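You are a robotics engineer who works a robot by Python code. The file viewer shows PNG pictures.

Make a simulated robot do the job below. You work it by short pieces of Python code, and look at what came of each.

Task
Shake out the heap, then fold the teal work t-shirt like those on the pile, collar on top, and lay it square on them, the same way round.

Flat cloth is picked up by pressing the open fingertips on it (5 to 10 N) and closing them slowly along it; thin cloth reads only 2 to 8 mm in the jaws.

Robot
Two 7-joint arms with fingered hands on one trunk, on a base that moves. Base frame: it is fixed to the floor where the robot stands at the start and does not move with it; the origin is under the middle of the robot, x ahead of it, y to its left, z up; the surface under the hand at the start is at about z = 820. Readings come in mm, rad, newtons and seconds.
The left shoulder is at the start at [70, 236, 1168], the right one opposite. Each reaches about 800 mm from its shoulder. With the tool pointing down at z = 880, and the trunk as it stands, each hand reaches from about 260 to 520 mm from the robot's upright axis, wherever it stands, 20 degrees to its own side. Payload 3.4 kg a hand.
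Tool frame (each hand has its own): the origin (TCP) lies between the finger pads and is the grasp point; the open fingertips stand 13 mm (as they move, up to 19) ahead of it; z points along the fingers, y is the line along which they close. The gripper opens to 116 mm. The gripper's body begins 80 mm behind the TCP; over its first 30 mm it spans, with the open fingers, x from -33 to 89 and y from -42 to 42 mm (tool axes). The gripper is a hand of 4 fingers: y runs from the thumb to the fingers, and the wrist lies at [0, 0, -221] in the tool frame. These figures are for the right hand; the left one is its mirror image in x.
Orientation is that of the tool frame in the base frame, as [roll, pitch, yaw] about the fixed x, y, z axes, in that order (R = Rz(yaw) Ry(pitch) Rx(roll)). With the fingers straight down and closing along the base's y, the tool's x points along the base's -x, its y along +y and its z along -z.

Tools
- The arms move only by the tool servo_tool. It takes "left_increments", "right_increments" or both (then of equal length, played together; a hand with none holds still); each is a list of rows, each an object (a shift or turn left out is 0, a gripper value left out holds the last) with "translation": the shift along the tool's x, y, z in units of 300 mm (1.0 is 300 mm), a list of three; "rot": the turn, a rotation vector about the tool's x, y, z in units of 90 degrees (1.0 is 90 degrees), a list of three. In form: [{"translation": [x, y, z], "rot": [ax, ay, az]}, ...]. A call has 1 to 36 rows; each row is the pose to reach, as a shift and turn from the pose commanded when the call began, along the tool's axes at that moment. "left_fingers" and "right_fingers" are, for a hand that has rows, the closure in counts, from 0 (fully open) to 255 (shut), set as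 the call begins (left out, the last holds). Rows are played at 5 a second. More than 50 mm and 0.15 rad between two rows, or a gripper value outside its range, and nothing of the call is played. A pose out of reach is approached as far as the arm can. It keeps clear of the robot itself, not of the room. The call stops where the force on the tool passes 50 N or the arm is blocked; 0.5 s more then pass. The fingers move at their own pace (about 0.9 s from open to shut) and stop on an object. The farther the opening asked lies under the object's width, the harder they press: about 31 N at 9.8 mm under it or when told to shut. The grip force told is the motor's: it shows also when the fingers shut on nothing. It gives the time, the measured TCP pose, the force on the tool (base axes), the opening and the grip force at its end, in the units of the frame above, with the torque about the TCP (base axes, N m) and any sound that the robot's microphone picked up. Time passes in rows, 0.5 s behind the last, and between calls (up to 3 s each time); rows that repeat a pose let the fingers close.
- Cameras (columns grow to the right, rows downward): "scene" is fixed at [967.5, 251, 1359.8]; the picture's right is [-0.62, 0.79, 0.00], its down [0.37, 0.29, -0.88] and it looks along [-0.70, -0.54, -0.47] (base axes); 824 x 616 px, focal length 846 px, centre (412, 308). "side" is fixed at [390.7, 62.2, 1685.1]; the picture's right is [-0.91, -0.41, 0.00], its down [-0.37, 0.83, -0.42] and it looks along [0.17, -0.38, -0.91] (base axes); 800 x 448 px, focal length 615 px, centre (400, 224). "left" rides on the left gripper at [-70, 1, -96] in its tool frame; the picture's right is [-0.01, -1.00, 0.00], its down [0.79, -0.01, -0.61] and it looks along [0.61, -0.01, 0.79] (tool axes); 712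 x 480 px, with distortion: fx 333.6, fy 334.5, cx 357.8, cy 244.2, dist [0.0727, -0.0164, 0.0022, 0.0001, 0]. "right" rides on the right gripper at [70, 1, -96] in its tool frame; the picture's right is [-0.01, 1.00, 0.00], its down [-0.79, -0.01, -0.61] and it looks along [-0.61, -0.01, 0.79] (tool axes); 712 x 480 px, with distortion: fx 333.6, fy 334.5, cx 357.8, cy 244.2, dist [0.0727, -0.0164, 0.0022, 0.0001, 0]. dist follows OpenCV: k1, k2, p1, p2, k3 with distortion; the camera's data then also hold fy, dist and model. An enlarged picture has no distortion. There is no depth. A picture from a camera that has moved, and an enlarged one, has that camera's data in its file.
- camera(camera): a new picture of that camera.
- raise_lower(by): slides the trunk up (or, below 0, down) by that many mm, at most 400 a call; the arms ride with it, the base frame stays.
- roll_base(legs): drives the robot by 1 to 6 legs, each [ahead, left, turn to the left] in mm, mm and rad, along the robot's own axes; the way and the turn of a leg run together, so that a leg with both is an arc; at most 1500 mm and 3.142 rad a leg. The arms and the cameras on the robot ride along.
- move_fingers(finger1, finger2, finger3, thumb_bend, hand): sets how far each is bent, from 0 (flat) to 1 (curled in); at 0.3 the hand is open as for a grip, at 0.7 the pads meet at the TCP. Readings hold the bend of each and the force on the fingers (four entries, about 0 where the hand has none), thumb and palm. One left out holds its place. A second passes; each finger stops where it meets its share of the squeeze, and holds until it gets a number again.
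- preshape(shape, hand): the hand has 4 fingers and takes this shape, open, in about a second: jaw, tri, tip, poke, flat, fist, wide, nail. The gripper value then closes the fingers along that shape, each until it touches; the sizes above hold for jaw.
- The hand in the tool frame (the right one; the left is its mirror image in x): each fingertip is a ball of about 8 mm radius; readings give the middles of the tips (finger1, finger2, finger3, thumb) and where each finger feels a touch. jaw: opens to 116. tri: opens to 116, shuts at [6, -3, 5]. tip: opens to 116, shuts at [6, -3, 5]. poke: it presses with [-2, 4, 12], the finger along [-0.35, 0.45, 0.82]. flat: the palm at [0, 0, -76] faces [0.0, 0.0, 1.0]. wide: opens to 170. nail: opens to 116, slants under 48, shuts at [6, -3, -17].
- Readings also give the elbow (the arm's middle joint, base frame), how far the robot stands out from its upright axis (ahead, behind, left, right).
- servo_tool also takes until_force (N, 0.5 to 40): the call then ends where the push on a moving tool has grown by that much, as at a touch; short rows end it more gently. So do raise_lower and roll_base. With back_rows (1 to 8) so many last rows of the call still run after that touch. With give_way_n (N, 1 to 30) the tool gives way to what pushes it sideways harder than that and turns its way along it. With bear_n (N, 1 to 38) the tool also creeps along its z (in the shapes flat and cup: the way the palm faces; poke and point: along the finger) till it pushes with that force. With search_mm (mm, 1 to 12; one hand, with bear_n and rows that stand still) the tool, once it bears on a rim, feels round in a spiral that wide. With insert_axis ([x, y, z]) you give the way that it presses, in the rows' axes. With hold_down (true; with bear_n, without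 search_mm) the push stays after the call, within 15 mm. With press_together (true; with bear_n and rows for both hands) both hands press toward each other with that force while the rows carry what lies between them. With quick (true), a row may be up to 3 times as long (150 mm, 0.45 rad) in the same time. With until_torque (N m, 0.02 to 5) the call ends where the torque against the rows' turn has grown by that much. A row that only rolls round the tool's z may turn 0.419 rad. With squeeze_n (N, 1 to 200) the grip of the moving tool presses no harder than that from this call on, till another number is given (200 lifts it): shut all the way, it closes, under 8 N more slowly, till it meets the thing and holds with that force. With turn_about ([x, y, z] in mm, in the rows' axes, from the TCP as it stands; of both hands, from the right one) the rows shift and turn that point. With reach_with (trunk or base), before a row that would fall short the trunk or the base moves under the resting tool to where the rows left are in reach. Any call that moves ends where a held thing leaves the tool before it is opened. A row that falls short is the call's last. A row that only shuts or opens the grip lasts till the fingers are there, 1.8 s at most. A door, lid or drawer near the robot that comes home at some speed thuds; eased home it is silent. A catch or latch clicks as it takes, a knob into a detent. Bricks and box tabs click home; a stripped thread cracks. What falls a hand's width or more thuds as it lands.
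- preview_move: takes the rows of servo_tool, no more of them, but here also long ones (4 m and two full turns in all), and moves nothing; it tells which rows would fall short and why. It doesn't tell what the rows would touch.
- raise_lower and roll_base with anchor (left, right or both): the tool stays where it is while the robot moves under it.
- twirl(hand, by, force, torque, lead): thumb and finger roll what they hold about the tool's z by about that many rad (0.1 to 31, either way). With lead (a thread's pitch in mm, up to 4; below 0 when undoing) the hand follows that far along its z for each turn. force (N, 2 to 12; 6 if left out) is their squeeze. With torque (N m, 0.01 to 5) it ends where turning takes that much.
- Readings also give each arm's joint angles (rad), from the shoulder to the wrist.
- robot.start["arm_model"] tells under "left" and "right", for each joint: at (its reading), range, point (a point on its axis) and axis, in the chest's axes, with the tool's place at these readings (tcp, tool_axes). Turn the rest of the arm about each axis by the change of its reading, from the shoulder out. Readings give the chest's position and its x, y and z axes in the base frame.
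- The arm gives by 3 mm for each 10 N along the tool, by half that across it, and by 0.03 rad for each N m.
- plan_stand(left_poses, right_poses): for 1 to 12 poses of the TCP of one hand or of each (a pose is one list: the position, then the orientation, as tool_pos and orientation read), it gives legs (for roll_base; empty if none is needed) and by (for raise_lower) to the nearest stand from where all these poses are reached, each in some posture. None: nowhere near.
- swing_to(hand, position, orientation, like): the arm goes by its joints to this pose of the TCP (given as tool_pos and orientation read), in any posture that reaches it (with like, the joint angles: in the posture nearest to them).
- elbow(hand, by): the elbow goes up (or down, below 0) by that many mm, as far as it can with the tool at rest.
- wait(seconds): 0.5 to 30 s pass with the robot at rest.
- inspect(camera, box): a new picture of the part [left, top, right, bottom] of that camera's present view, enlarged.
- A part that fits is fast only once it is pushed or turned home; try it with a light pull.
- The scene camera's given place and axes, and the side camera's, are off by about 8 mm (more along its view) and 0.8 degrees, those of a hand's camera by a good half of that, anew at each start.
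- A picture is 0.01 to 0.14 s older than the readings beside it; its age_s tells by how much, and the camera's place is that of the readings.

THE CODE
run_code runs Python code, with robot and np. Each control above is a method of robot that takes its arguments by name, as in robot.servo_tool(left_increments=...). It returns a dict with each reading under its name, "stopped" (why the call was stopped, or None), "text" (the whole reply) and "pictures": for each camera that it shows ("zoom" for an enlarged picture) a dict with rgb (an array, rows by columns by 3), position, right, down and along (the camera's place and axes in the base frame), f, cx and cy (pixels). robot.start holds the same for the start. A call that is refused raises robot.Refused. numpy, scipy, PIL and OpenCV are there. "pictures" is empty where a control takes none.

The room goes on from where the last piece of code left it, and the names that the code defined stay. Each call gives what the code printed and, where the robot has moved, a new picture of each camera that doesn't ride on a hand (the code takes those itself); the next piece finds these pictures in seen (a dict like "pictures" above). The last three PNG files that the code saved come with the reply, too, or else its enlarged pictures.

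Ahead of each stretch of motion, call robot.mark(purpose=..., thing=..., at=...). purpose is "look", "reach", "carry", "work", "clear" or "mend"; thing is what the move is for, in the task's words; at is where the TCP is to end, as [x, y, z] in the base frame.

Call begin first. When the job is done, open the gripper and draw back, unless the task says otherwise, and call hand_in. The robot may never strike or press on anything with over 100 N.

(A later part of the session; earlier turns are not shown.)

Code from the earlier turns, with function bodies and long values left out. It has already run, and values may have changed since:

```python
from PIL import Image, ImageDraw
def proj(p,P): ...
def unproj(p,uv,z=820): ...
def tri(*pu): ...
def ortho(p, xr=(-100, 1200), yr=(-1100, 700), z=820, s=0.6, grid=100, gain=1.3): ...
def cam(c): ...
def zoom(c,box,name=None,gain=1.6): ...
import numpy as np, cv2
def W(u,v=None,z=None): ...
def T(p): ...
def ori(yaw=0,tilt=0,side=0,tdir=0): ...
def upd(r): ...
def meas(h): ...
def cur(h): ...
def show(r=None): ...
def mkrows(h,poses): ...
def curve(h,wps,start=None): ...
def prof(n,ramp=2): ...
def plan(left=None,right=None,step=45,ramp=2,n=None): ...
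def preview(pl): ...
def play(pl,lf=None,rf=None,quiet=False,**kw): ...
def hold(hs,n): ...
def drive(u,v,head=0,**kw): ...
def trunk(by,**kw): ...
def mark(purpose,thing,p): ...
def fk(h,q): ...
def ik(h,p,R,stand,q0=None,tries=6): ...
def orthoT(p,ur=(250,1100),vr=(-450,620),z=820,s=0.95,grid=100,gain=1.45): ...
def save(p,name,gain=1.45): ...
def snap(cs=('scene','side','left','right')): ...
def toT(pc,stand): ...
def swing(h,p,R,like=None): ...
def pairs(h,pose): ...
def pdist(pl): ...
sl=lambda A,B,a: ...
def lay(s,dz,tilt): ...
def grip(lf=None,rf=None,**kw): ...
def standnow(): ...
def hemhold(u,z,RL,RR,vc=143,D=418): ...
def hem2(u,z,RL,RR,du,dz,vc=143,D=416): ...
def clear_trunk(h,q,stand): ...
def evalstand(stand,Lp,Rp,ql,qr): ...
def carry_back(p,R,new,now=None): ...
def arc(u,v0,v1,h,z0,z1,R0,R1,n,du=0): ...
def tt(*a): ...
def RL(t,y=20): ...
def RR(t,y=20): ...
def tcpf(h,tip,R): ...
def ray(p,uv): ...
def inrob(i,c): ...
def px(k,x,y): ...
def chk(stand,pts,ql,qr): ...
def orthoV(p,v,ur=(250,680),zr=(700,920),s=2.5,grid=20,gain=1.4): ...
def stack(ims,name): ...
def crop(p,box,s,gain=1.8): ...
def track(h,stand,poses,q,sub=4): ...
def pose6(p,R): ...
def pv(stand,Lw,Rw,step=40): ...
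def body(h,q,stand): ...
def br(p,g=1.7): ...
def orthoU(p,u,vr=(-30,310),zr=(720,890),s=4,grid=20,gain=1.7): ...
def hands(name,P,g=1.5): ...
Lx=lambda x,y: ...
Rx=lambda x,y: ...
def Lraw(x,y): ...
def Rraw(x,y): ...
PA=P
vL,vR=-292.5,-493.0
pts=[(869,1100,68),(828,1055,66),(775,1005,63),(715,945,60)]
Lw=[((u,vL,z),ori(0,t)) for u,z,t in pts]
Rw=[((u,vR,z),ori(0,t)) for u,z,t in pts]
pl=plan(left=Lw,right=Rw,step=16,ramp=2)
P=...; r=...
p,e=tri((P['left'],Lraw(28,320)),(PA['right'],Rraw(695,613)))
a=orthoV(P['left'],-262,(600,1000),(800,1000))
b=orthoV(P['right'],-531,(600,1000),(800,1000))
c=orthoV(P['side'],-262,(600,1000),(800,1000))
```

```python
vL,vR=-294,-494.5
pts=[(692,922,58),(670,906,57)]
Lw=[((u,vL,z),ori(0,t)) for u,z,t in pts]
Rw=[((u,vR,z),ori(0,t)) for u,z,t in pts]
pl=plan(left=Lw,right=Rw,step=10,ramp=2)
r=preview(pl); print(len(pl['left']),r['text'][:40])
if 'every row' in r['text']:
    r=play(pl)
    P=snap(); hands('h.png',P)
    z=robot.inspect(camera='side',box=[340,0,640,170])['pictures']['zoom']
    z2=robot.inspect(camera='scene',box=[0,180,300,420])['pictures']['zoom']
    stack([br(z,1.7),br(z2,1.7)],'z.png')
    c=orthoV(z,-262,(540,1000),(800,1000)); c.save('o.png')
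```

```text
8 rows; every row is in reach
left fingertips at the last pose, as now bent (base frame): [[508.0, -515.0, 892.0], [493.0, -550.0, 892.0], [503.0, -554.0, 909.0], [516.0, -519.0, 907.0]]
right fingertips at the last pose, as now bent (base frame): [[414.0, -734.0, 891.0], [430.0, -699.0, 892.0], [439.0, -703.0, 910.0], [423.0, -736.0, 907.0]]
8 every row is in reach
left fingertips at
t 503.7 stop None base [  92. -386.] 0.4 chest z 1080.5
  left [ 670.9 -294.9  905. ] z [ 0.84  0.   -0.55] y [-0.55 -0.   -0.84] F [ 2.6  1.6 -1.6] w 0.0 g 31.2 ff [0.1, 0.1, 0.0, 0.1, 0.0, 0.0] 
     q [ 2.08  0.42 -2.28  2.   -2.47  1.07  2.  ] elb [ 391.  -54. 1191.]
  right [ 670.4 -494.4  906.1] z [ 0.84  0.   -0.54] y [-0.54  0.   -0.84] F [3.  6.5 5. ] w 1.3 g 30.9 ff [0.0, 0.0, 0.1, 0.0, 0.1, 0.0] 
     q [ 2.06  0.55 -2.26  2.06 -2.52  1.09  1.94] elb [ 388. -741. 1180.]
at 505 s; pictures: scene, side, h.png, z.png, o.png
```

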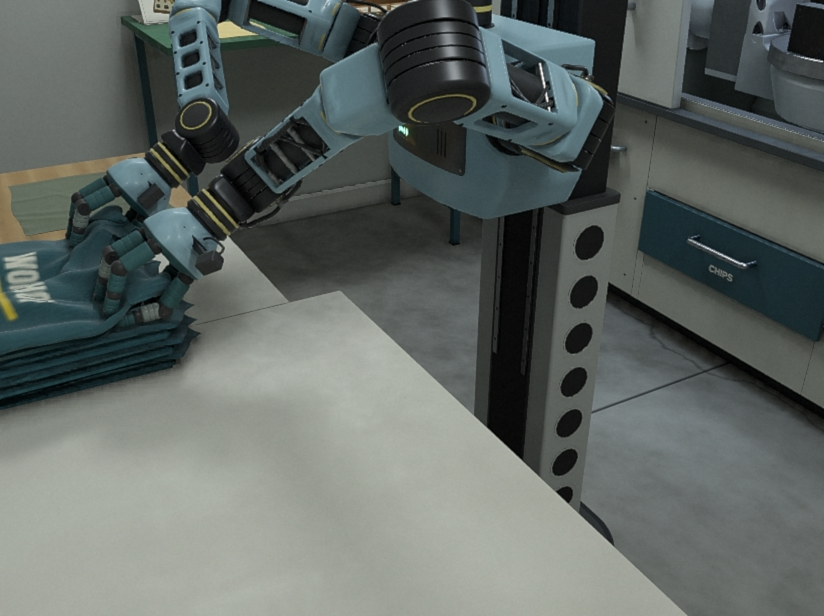

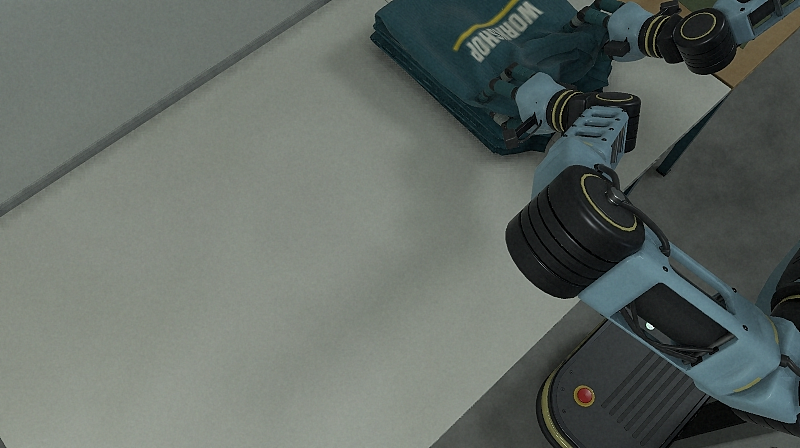

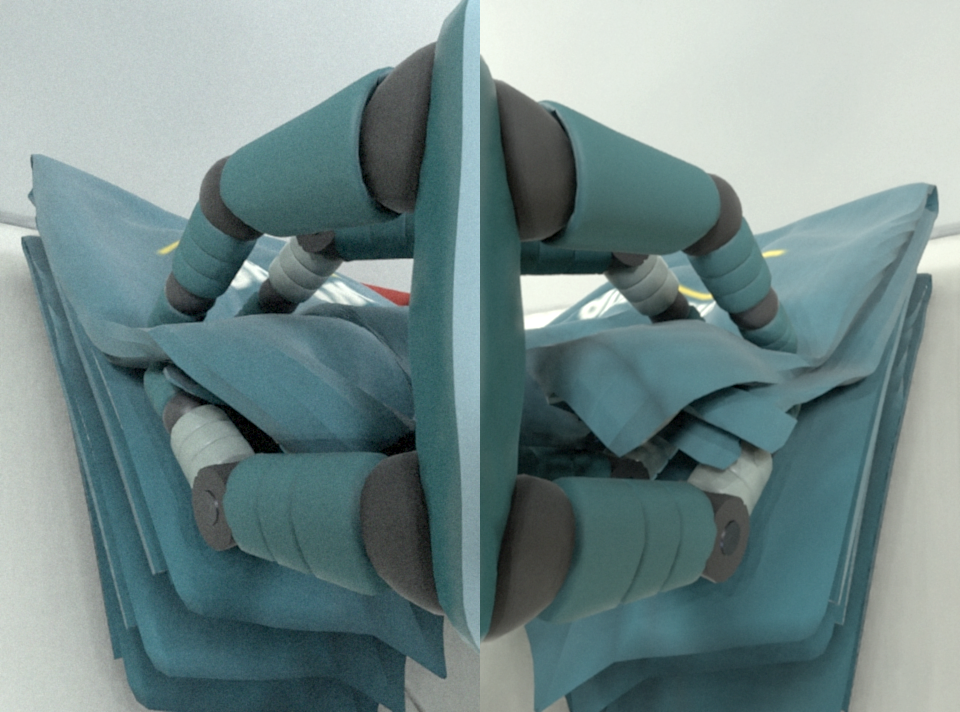

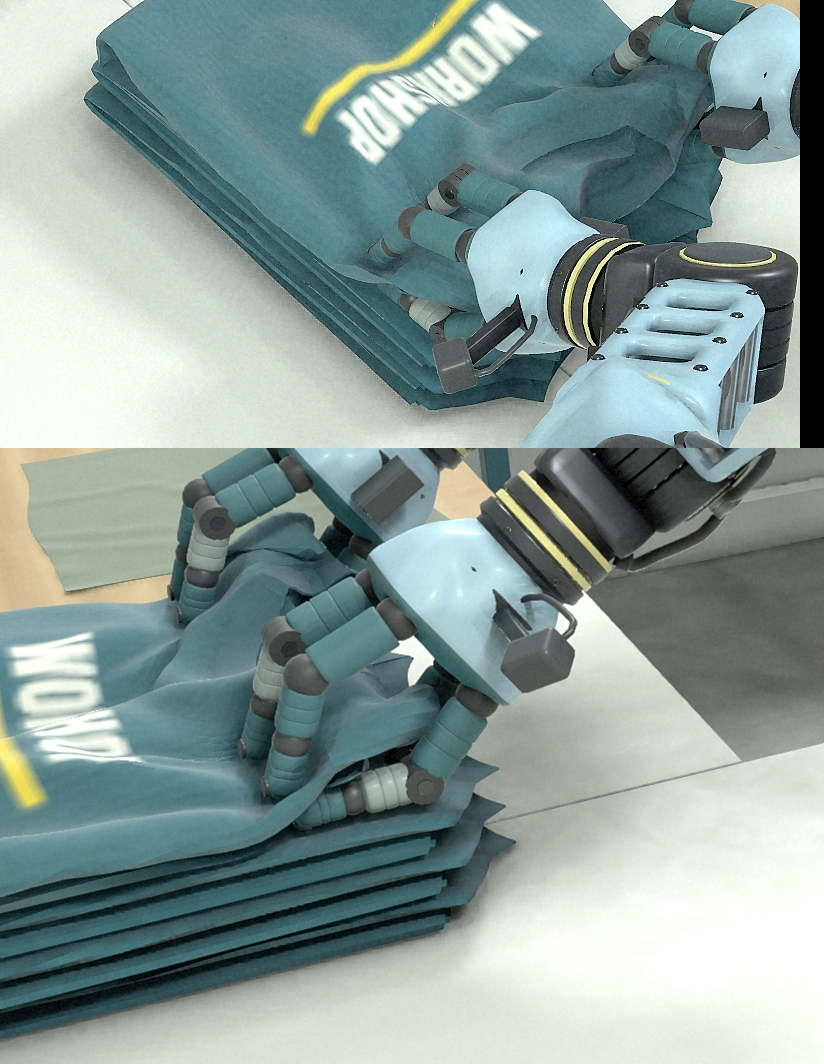

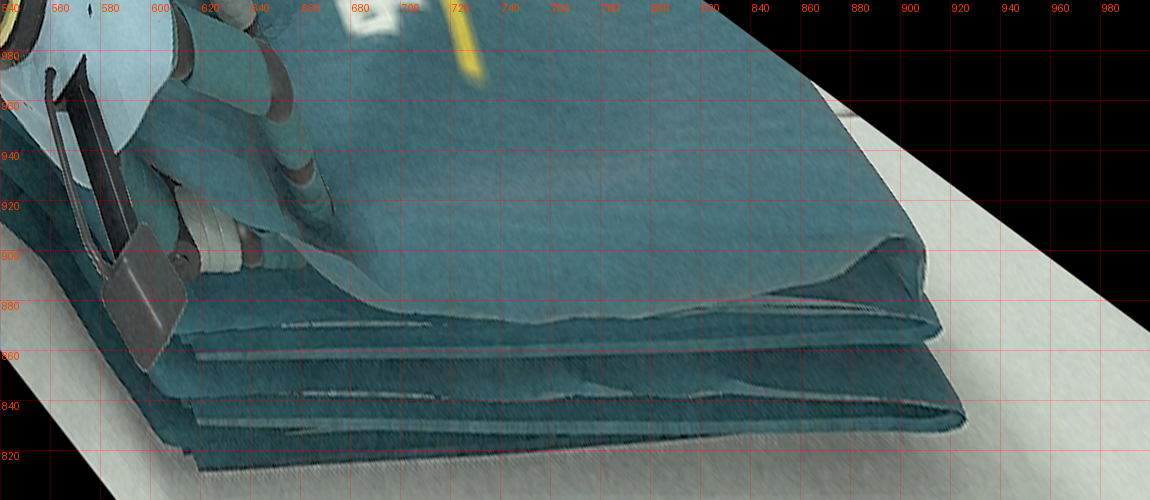

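```python
mark('clear','teal work t-shirt',(545,-396,925))
zs=[907,909,910,911,911,911]
pl={'left':[(W(670.5,vL,z),ori(0,57)) for z in zs],'right':[(W(670.5,vR,z),ori(0,57)) for z in zs]}
r=play(pl,lf=178,rf=178)
print(r['left_fingertips'],r['right_fingertips'])
P=snap(); hands('h.png',P)
z=robot.inspect(camera='side',box=[340,0,640,170])['pictures']['zoom']
z2=robot.inspect(camera='scene',box=[0,180,300,420])['pictures']['zoom']
stack([br(z,1.7),br(z2,1.7)],'z.png')
```

```text
t 506.8 stop None base [  92. -386.] 0.4 chest z 1080.5
  left [ 670.6 -294.9  910.5] z [ 0.83  0.   -0.55] y [-0.55 -0.   -0.83] F [ 1.5  2.1 -1.3] w 35.3 g 0.1 ff [0.0, 0.7, 0.1, 0.0, 0.0, 0.0] 
     q [ 2.1   0.43 -2.27  2.   -2.44  1.07  1.98] elb [ 389.  -53. 1194.]
  right [ 671.  -494.6  910.6] z [ 0.84 -0.   -0.54] y [-0.54  0.   -0.84] F [2.5 6.4 3.9] w 35.7 g 0.2 ff [0.1, 0.1, 0.0, 0.0, 0.0, 0.0] 
     q [ 2.07  0.55 -2.26  2.06 -2.5   1.09  1.93] elb [ 387. -743. 1182.]
[[-19.2, 25.1, 5.6], [18.9, 26.4, 4.9], [19.0, -25.8, 5.3], [-18.0, -26.1, 4.5]] [[19.0, 25.5, 3.9], [-19.5, 25.9, 4.8], [-19.1, -26.4, 5.1], [18.4, -25.7, 5.1]]
at 507 s; pictures: scene, side, h.png, z.png
```

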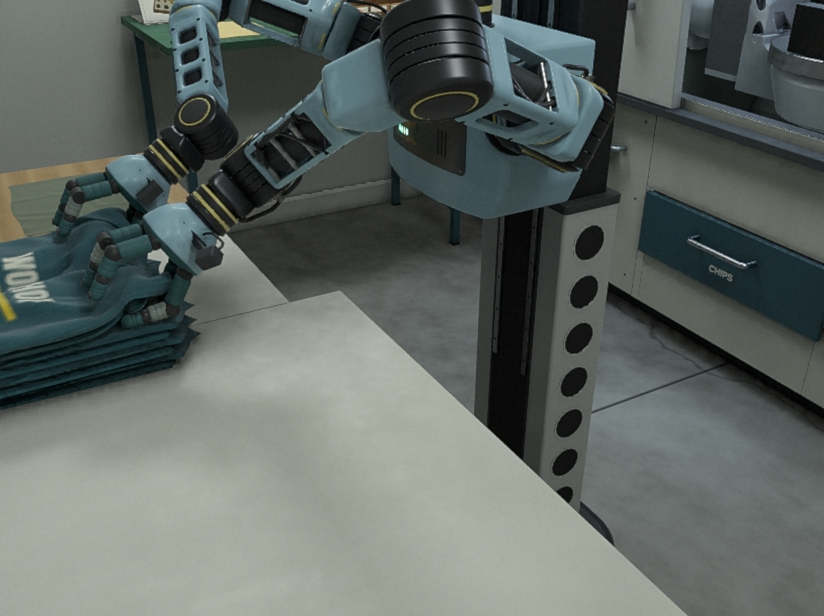

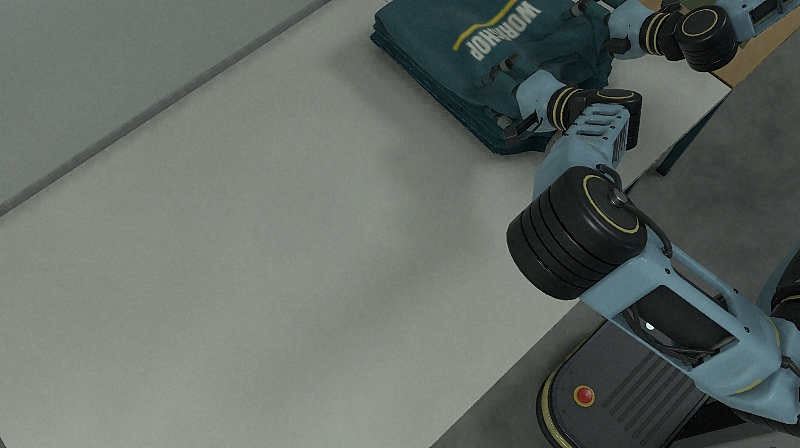

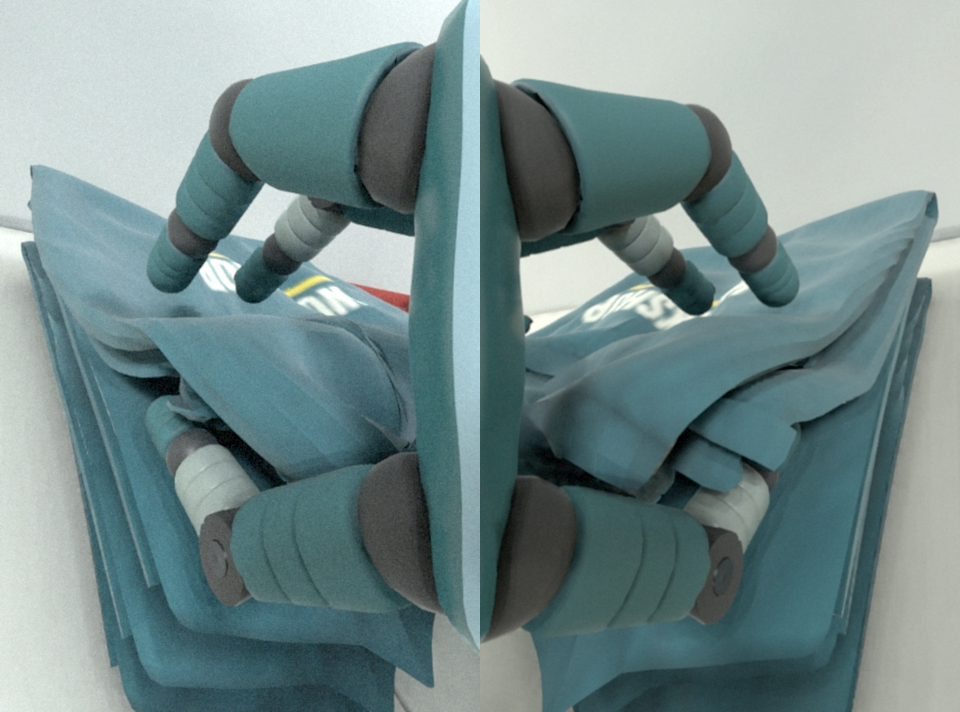

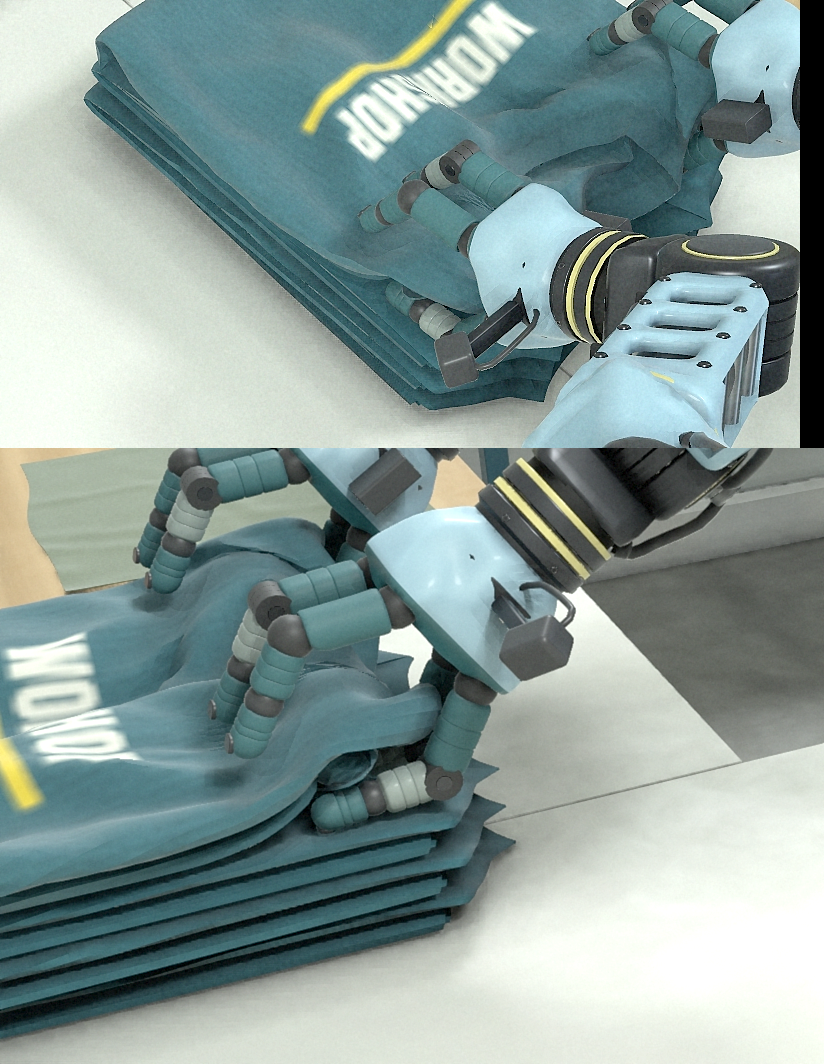

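```python
pts=[(655,914,57),(590,916,57),(540,924,57)]
Lw=[((u,vL,z),ori(0,t)) for u,z,t in pts]
Rw=[((u,vR,z),ori(0,t)) for u,z,t in pts]
pl=plan(left=Lw,right=Rw,step=12,ramp=2)
r=preview(pl); print(len(pl['left']),r['text'][:300])
if 'every row' in r['text']:
    r=play(pl)
    P=snap(); hands('h.png',P)
    z=robot.inspect(camera='side',box=[340,0,640,170])['pictures']['zoom']
    z2=robot.inspect(camera='scene',box=[0,180,300,420])['pictures']['zoom']
    stack([br(z,1.7),br(z2,1.7)],'z.png')
```

```text
13 rows; every row is in reach
left fingertips at the last pose, as now bent (base frame): [[381.0, -461.0, 899.0], [366.0, -496.0, 899.0], [392.0, -507.0, 942.0], [406.0, -473.0, 942.0]]
right fingertips at the last pose, as now bent (base frame): [[288.0, -680.0, 900.0], [303.0, -645.0, 899.0], [329.0, -656.0, 942.0], [314.0, -690.0, 942.0]]
13 every row is in reach
left fingertips at the last pose, as now bent (base frame): [[381.0, -461.0, 899.0], [366.0, -496.0, 899.0], [392.0, -507.0, 942.0], [406.0, -473.0, 942.0]]
right fingertips at the last pose, as now bent (base frame): [[288.0, -680.0, 900.0], [303.0, -645.0, 899.0], [329.0, -65
t 510.2 stop None base [  92. -386.] 0.4 chest z 1080.3
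  left [ 540.1 -294.3  923.6] z [ 0.84  0.   -0.54] y [-0.54  0.   -0.84] F [ 1.1  1.7 -1.3] w 35.3 g 0.0 ff [0.0, 0.0, 0.0, 0.1, 0.0, 0.0] 
     q [ 2.2   0.47 -2.21  2.47 -2.41  1.39  2.19] elb [ 372.  -44. 1217.]
  right [ 543.  -493.1  922.7] z [ 0.84 -0.   -0.54] y [-0.54  0.   -0.84] F [2.8 6.5 4.8] w 35.5 g 0.0 ff [0.0, 0.0, 0.0, 0.0, 0.0, 0.0] 
     q [ 2.16  0.6  -2.22  2.52 -2.48  1.41  2.12] elb [ 370. -754. 1199.]
at 510 s; pictures: scene, side, h.png, z.png
```

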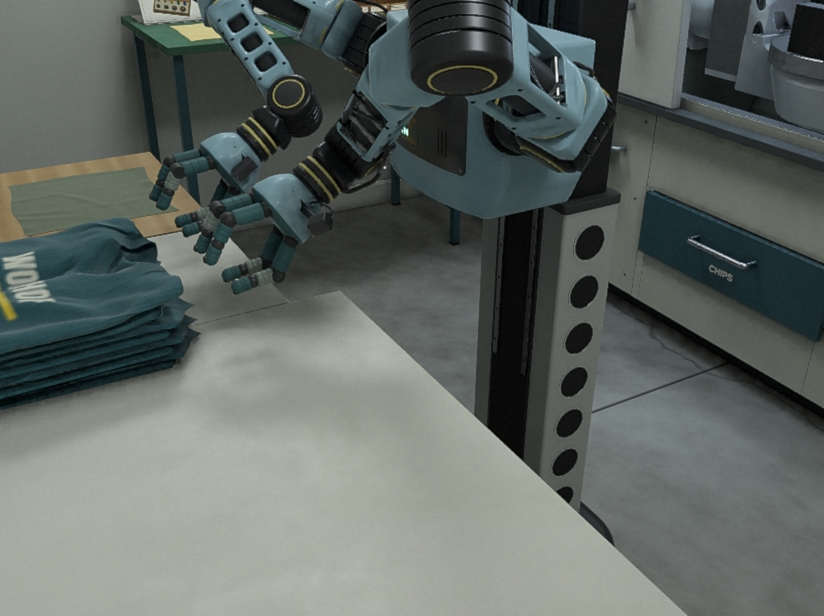

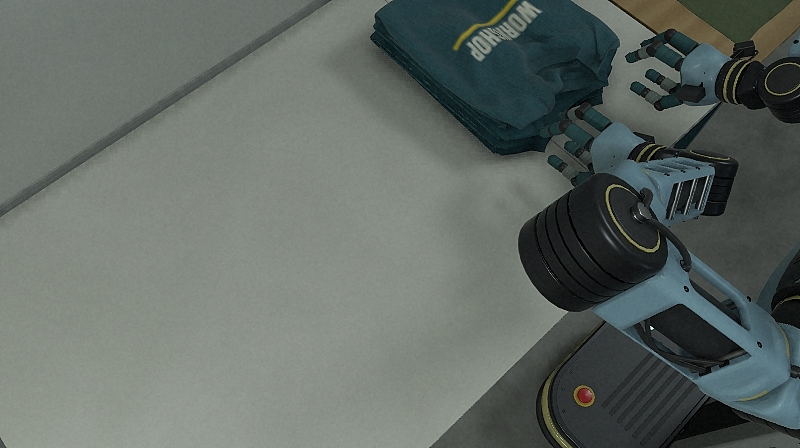

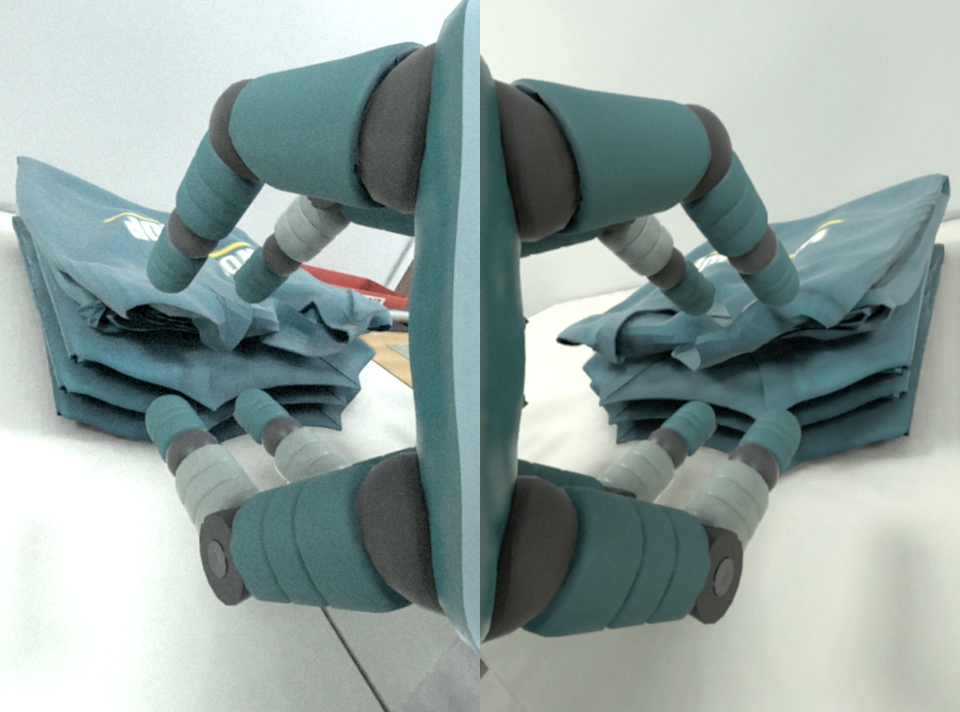

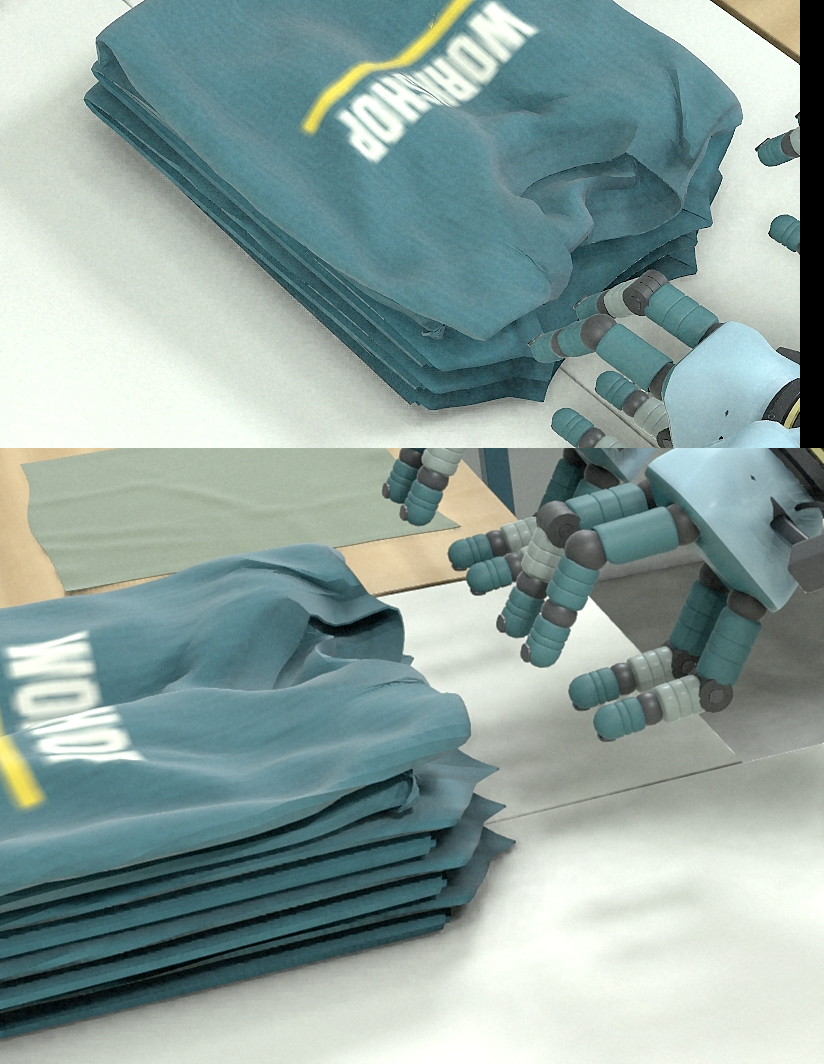

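```python
P=snap()
zs1=robot.inspect(camera='side',box=[480,20,640,160])['pictures']['zoom']
zl=robot.inspect(camera='left',box=[250,50,500,420])['pictures']['zoom']
zr=robot.inspect(camera='right',box=[230,30,480,420])['pictures']['zoom']
a=br(zl,1.6).rotate(90,expand=True); b=br(zr,1.6).rotate(-90,expand=True)
stack([a,b],'hz.png')
br(zs1,1.9).save('z.png')
zs2=robot.inspect(camera='side',box=[350,0,650,168])['pictures']['zoom']
orthoT(zs2,(520,980),(-600,-200),z=892,s=2.2,grid=50,gain=1.9).save('o.png')
```

```text
at 510 s; pictures: hz.png, z.png, o.png
```

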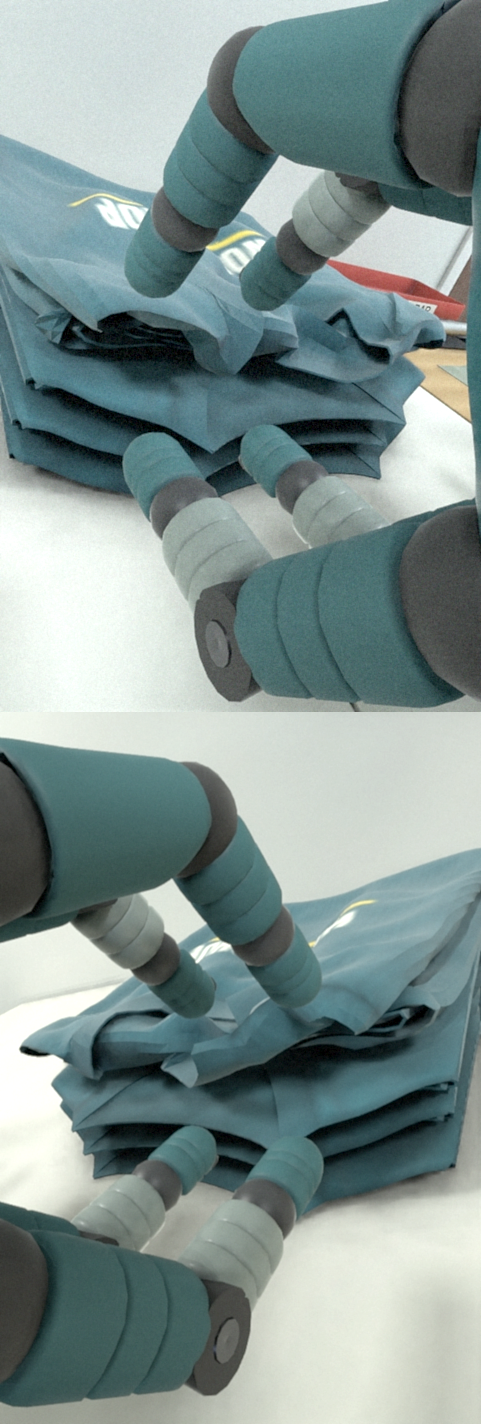

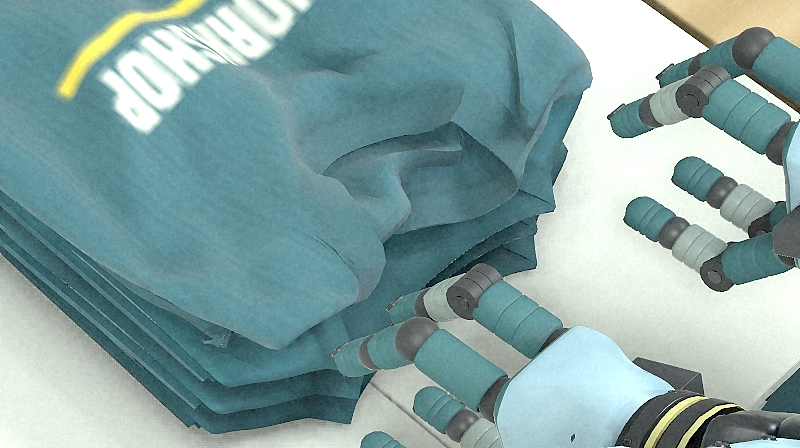

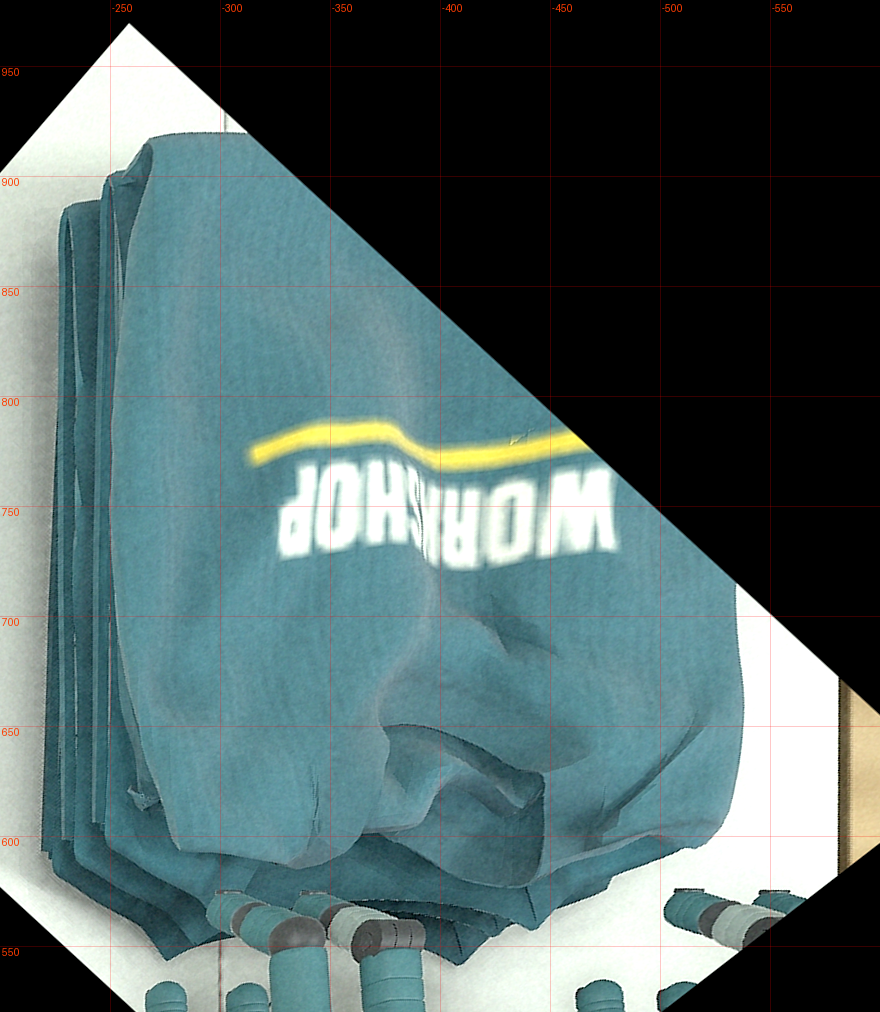

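```python
print(zl['rgb'].shape,zr['rgb'].shape)
zl2=robot.inspect(camera='left',box=[300,60,450,270])['pictures']['zoom']
zr2=robot.inspect(camera='right',box=[265,60,415,290])['pictures']['zoom']
zc=robot.inspect(camera='scene',box=[80,200,230,340])['pictures']['zoom']
a=br(zl2,1.9).rotate(90,expand=True); b=br(zr2,1.7).rotate(-90,expand=True)
M=Image.new('RGB',(960,712));M.paste(a,(0,0));M.paste(b,(480,0));M.save('hz.png')
br(zc,2.0).save('z.png')
def t_(n,*o):
    p,e=tri(*o); print(n,T(p).round(),np.round(e,1))
def Rr(x,y): return (y,479-x)
t_('L corner',(zs1,(278,348)),(zl,Lraw(100,330)))
t_('L neck',(zl,Lraw(225,372)),(zr,Rr(90,367)))
t_('R corner',(zs1,(590,80)),(zr,Rr(358,321)))
t_('R corner',(zl,Lraw(442,345)),(zr,Rr(358,321)))
t_('L corner',(zl,Lraw(100,330)),(zr,Rr(22,340)))
t_('R neck',(zs1,(518,195)),(zr,Rr(190,375)))
t_('pile L neck',(zl,Lraw(211,452)),(zr,Rr(72,422)))
t_('pile R neck',(zl,Lraw(405,420)),(zr,Rr(275,445)))
t_('pile R neck',(zs1,(554,210)),(zr,Rr(275,445)))
```

```text
(481, 712, 3) (481, 712, 3)
L corner [ 589. -272.  909.] [0.7 0.7]
L neck [ 601. -337.  885.] [1.5 1.5]
R corner [ 595. -511.  904.] [2.5 2.5]
R corner [ 606. -509.  904.] [3.4 3.4]
L corner [ 600. -277.  906.] [1.2 1.2]
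R neck [ 578. -439.  891.] [2.6 2.6]
pile L neck [ 577. -327.  859.] [1.7 1.7]
pile R neck [ 580. -472.  861.] [4.2 4.2]
pile R neck [ 571. -473.  858.] [4.8 4.8]
at 510 s; pictures: hz.png, z.png
```

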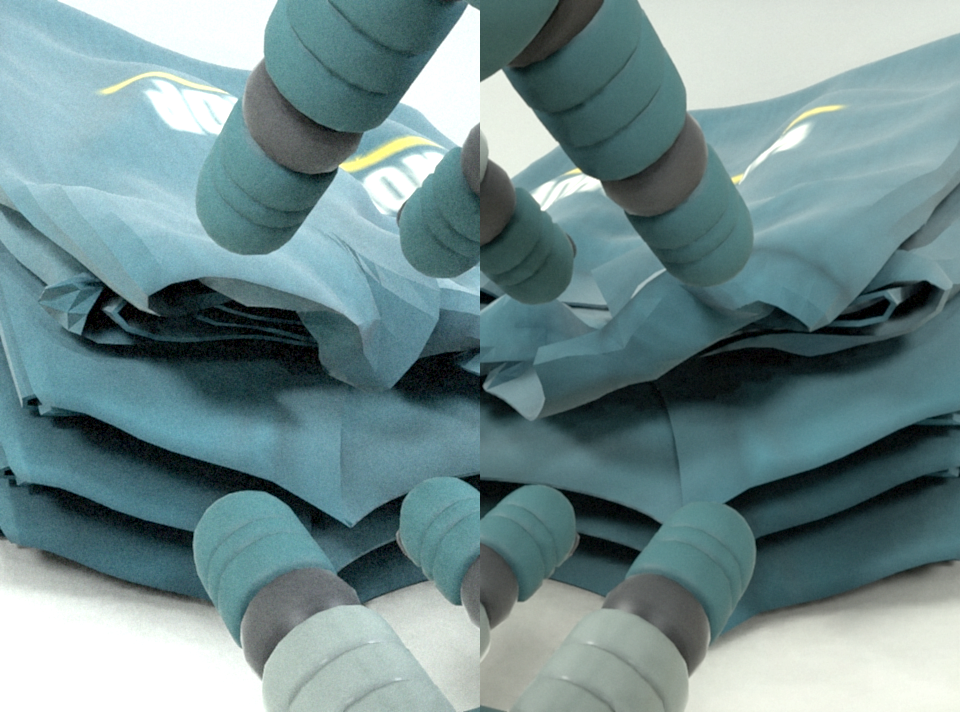

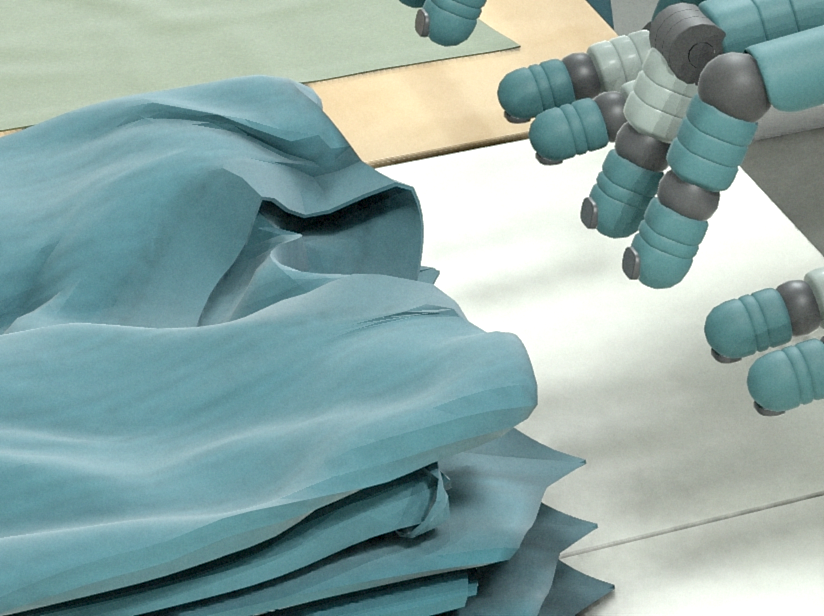

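```python
mark('reach','collar of the teal work t-shirt',(623,-390,910))
Lw=[((585,-301,912),ori(0,57)),((623,-302,910.5),ori(0,57))]
Rw=[((585,-479,911),ori(0,57)),((622,-478,909),ori(0,57))]
pl=plan(left=Lw,right=Rw,step=14,ramp=2)
r=preview(pl); print(len(pl['left']),r['text'][:40])
if 'every row' in r['text']:
    r=play(pl,lf=150,rf=150)
    P=snap()
    def closeups():
        a=robot.inspect(camera='left',box=[240,20,480,300])['pictures']['zoom']
        b=robot.inspect(camera='right',box=[230,20,470,300])['pictures']['zoom']
        A=br(a,1.8).rotate(90,expand=True); B=br(b,1.6).rotate(-90,expand=True)
        M=Image.new('RGB',(960,712));M.paste(A,(0,0));M.paste(B,(480,0));M.save('hz.png')
        z=robot.inspect(camera='side',box=[420,0,660,160])['pictures']['zoom']
        z2=robot.inspect(camera='scene',box=[40,180,280,360])['pictures']['zoom']
        stack([br(z,1.8),br(z2,1.8)],'z.png')
        return a,b,z,z2
    C=closeups()
```

```text
9 rows; every row is in reach
left fingertips at the last pose, as now bent (base frame): [[455.0, -501.0, 886.0], [439.0, -536.0, 887.0], [465.0, -547.0, 929.0], [480.0, -513.0, 929.0]]
right fingertips at the last pose, as now bent (base frame): [[370.0, -697.0, 885.0], [385.0, -662.0, 885.0], [411.0, -673.0, 927.0], [396.0, -707.0, 927.0]]
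9 every row is in reach
left fingertips at
t 512.5 stop None base [  92. -386.] 0.4 chest z 1081.0
  left [ 622.4 -302.3  911. ] z [ 0.84 -0.   -0.54] y [-0.54 -0.   -0.84] F [-0.8  1.9  1.7] w 47.1 g 0.0 ff [0.1, 3.8, 0.0, 0.1, 0.0, 0.0] 
     q [ 2.12  0.43 -2.25  2.17 -2.46  1.19  2.07] elb [ 386.  -52. 1201.]
  right [ 621.8 -478.   909.5] z [ 0.84  0.   -0.55] y [-0.55  0.01 -0.84] F [0.8 6.4 6.9] w 47.3 g 0.1 ff [0.0, 3.3, 0.0, 0.0, 0.0, 0.0] 
     q [ 2.08  0.52 -2.23  2.21 -2.5   1.22  2.03] elb [ 387. -736. 1187.]
at 513 s; pictures: scene, side, hz.png, z.png
```

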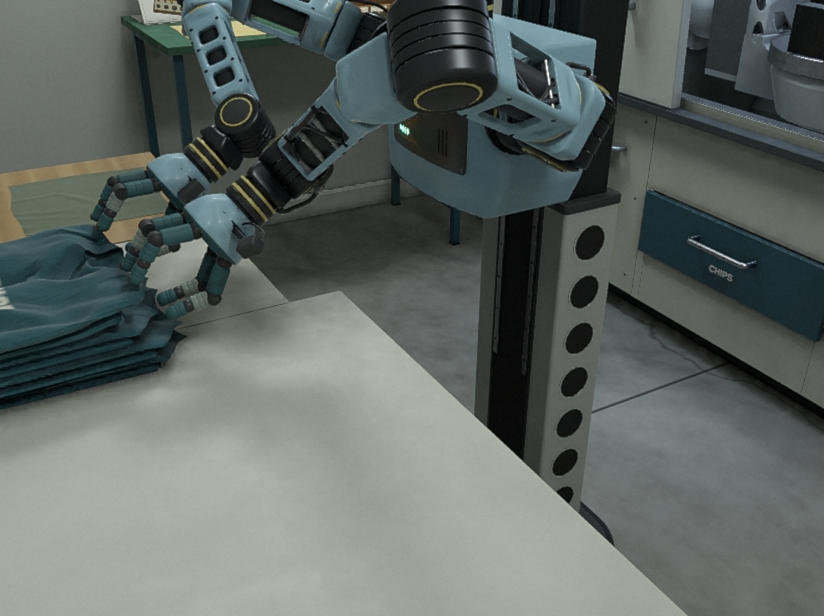

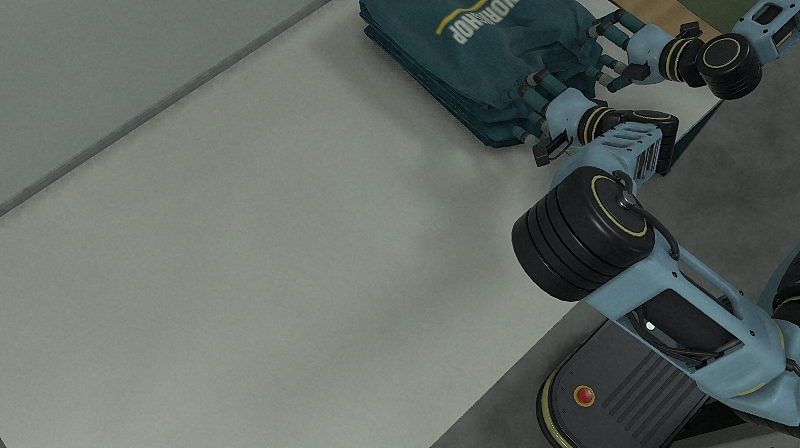

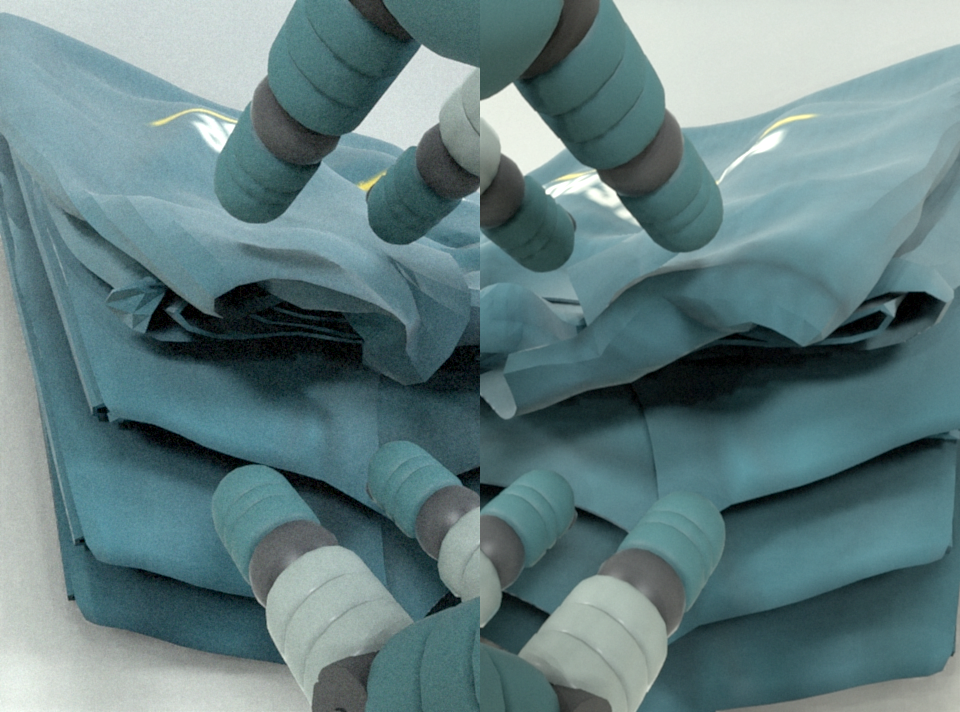

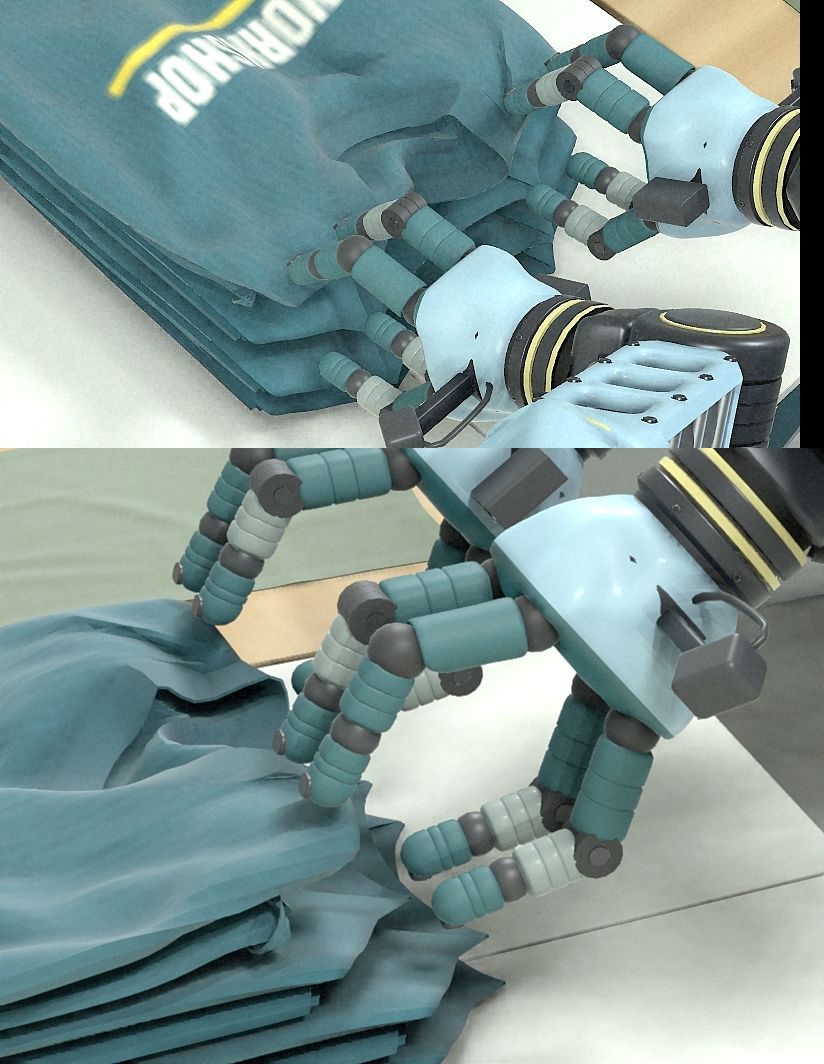

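```python
P2=snap()
za=robot.inspect(camera='side',box=[350,0,650,168])['pictures']['zoom']
A=orthoT(zs2,(520,1000),(-600,-200),z=822,s=1.5,grid=50,gain=1.9)
B=orthoT(za,(520,1000),(-600,-200),z=822,s=1.5,grid=50,gain=1.9)
M=Image.new('RGB',(A.width*2,A.height));M.paste(A,(0,0));M.paste(B,(A.width,0));M.save('o.png')
for k in r:
    if 'touch' in k or 'finger' in k: print(k,r[k])
```

```text
left_finger forces [0.1, 3.8, 0.0, 0.1, 0.0, 0.0]
left_fingertips [[-19.1, 32.3, 4.4], [18.6, 29.4, 4.3], [18.6, -31.5, 4.5], [-17.8, -32.3, 4.9]]
left_touch [None, [23.1, 33.1, 13.3], None, None]
right_finger forces [0.0, 3.3, 0.0, 0.0, 0.0, 0.0]
right_fingertips [[18.9, 32.4, 4.1], [-19.2, 30.3, 4.6], [-18.9, -32.2, 3.7], [17.6, -32.0, 5.1]]
right_touch [None, [-22.1, 33.8, 12.7], None, None]
at 513 s; pictures: o.png
```

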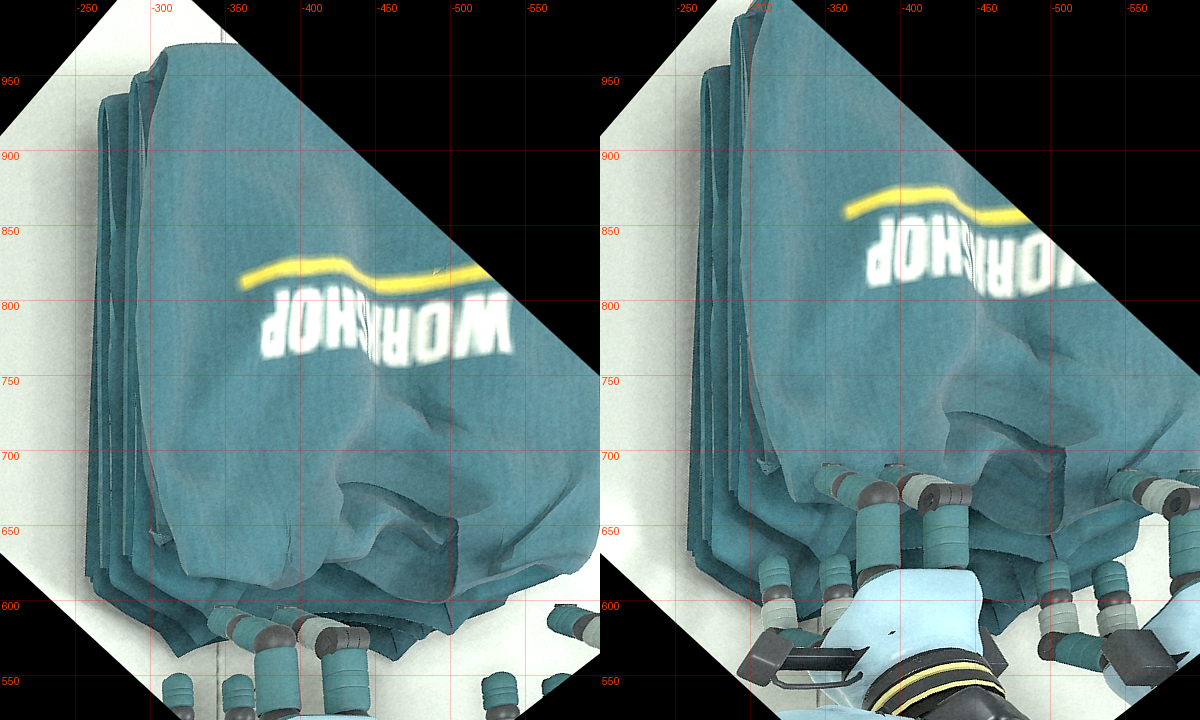

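```python
zb=robot.inspect(camera='scene',box=[0,180,300,420])['pictures']['zoom']
ims=[orthoV(zs2,-262,(540,1000),(800,930)),orthoV(za,-262,(540,1000),(800,930)),orthoV(PA['scene'],-262,(540,1000),(800,930)),orthoV(zb,-262,(540,1000),(800,930))]
stack(ims,'o.png')
```

```text
at 513 s; pictures: o.png
```

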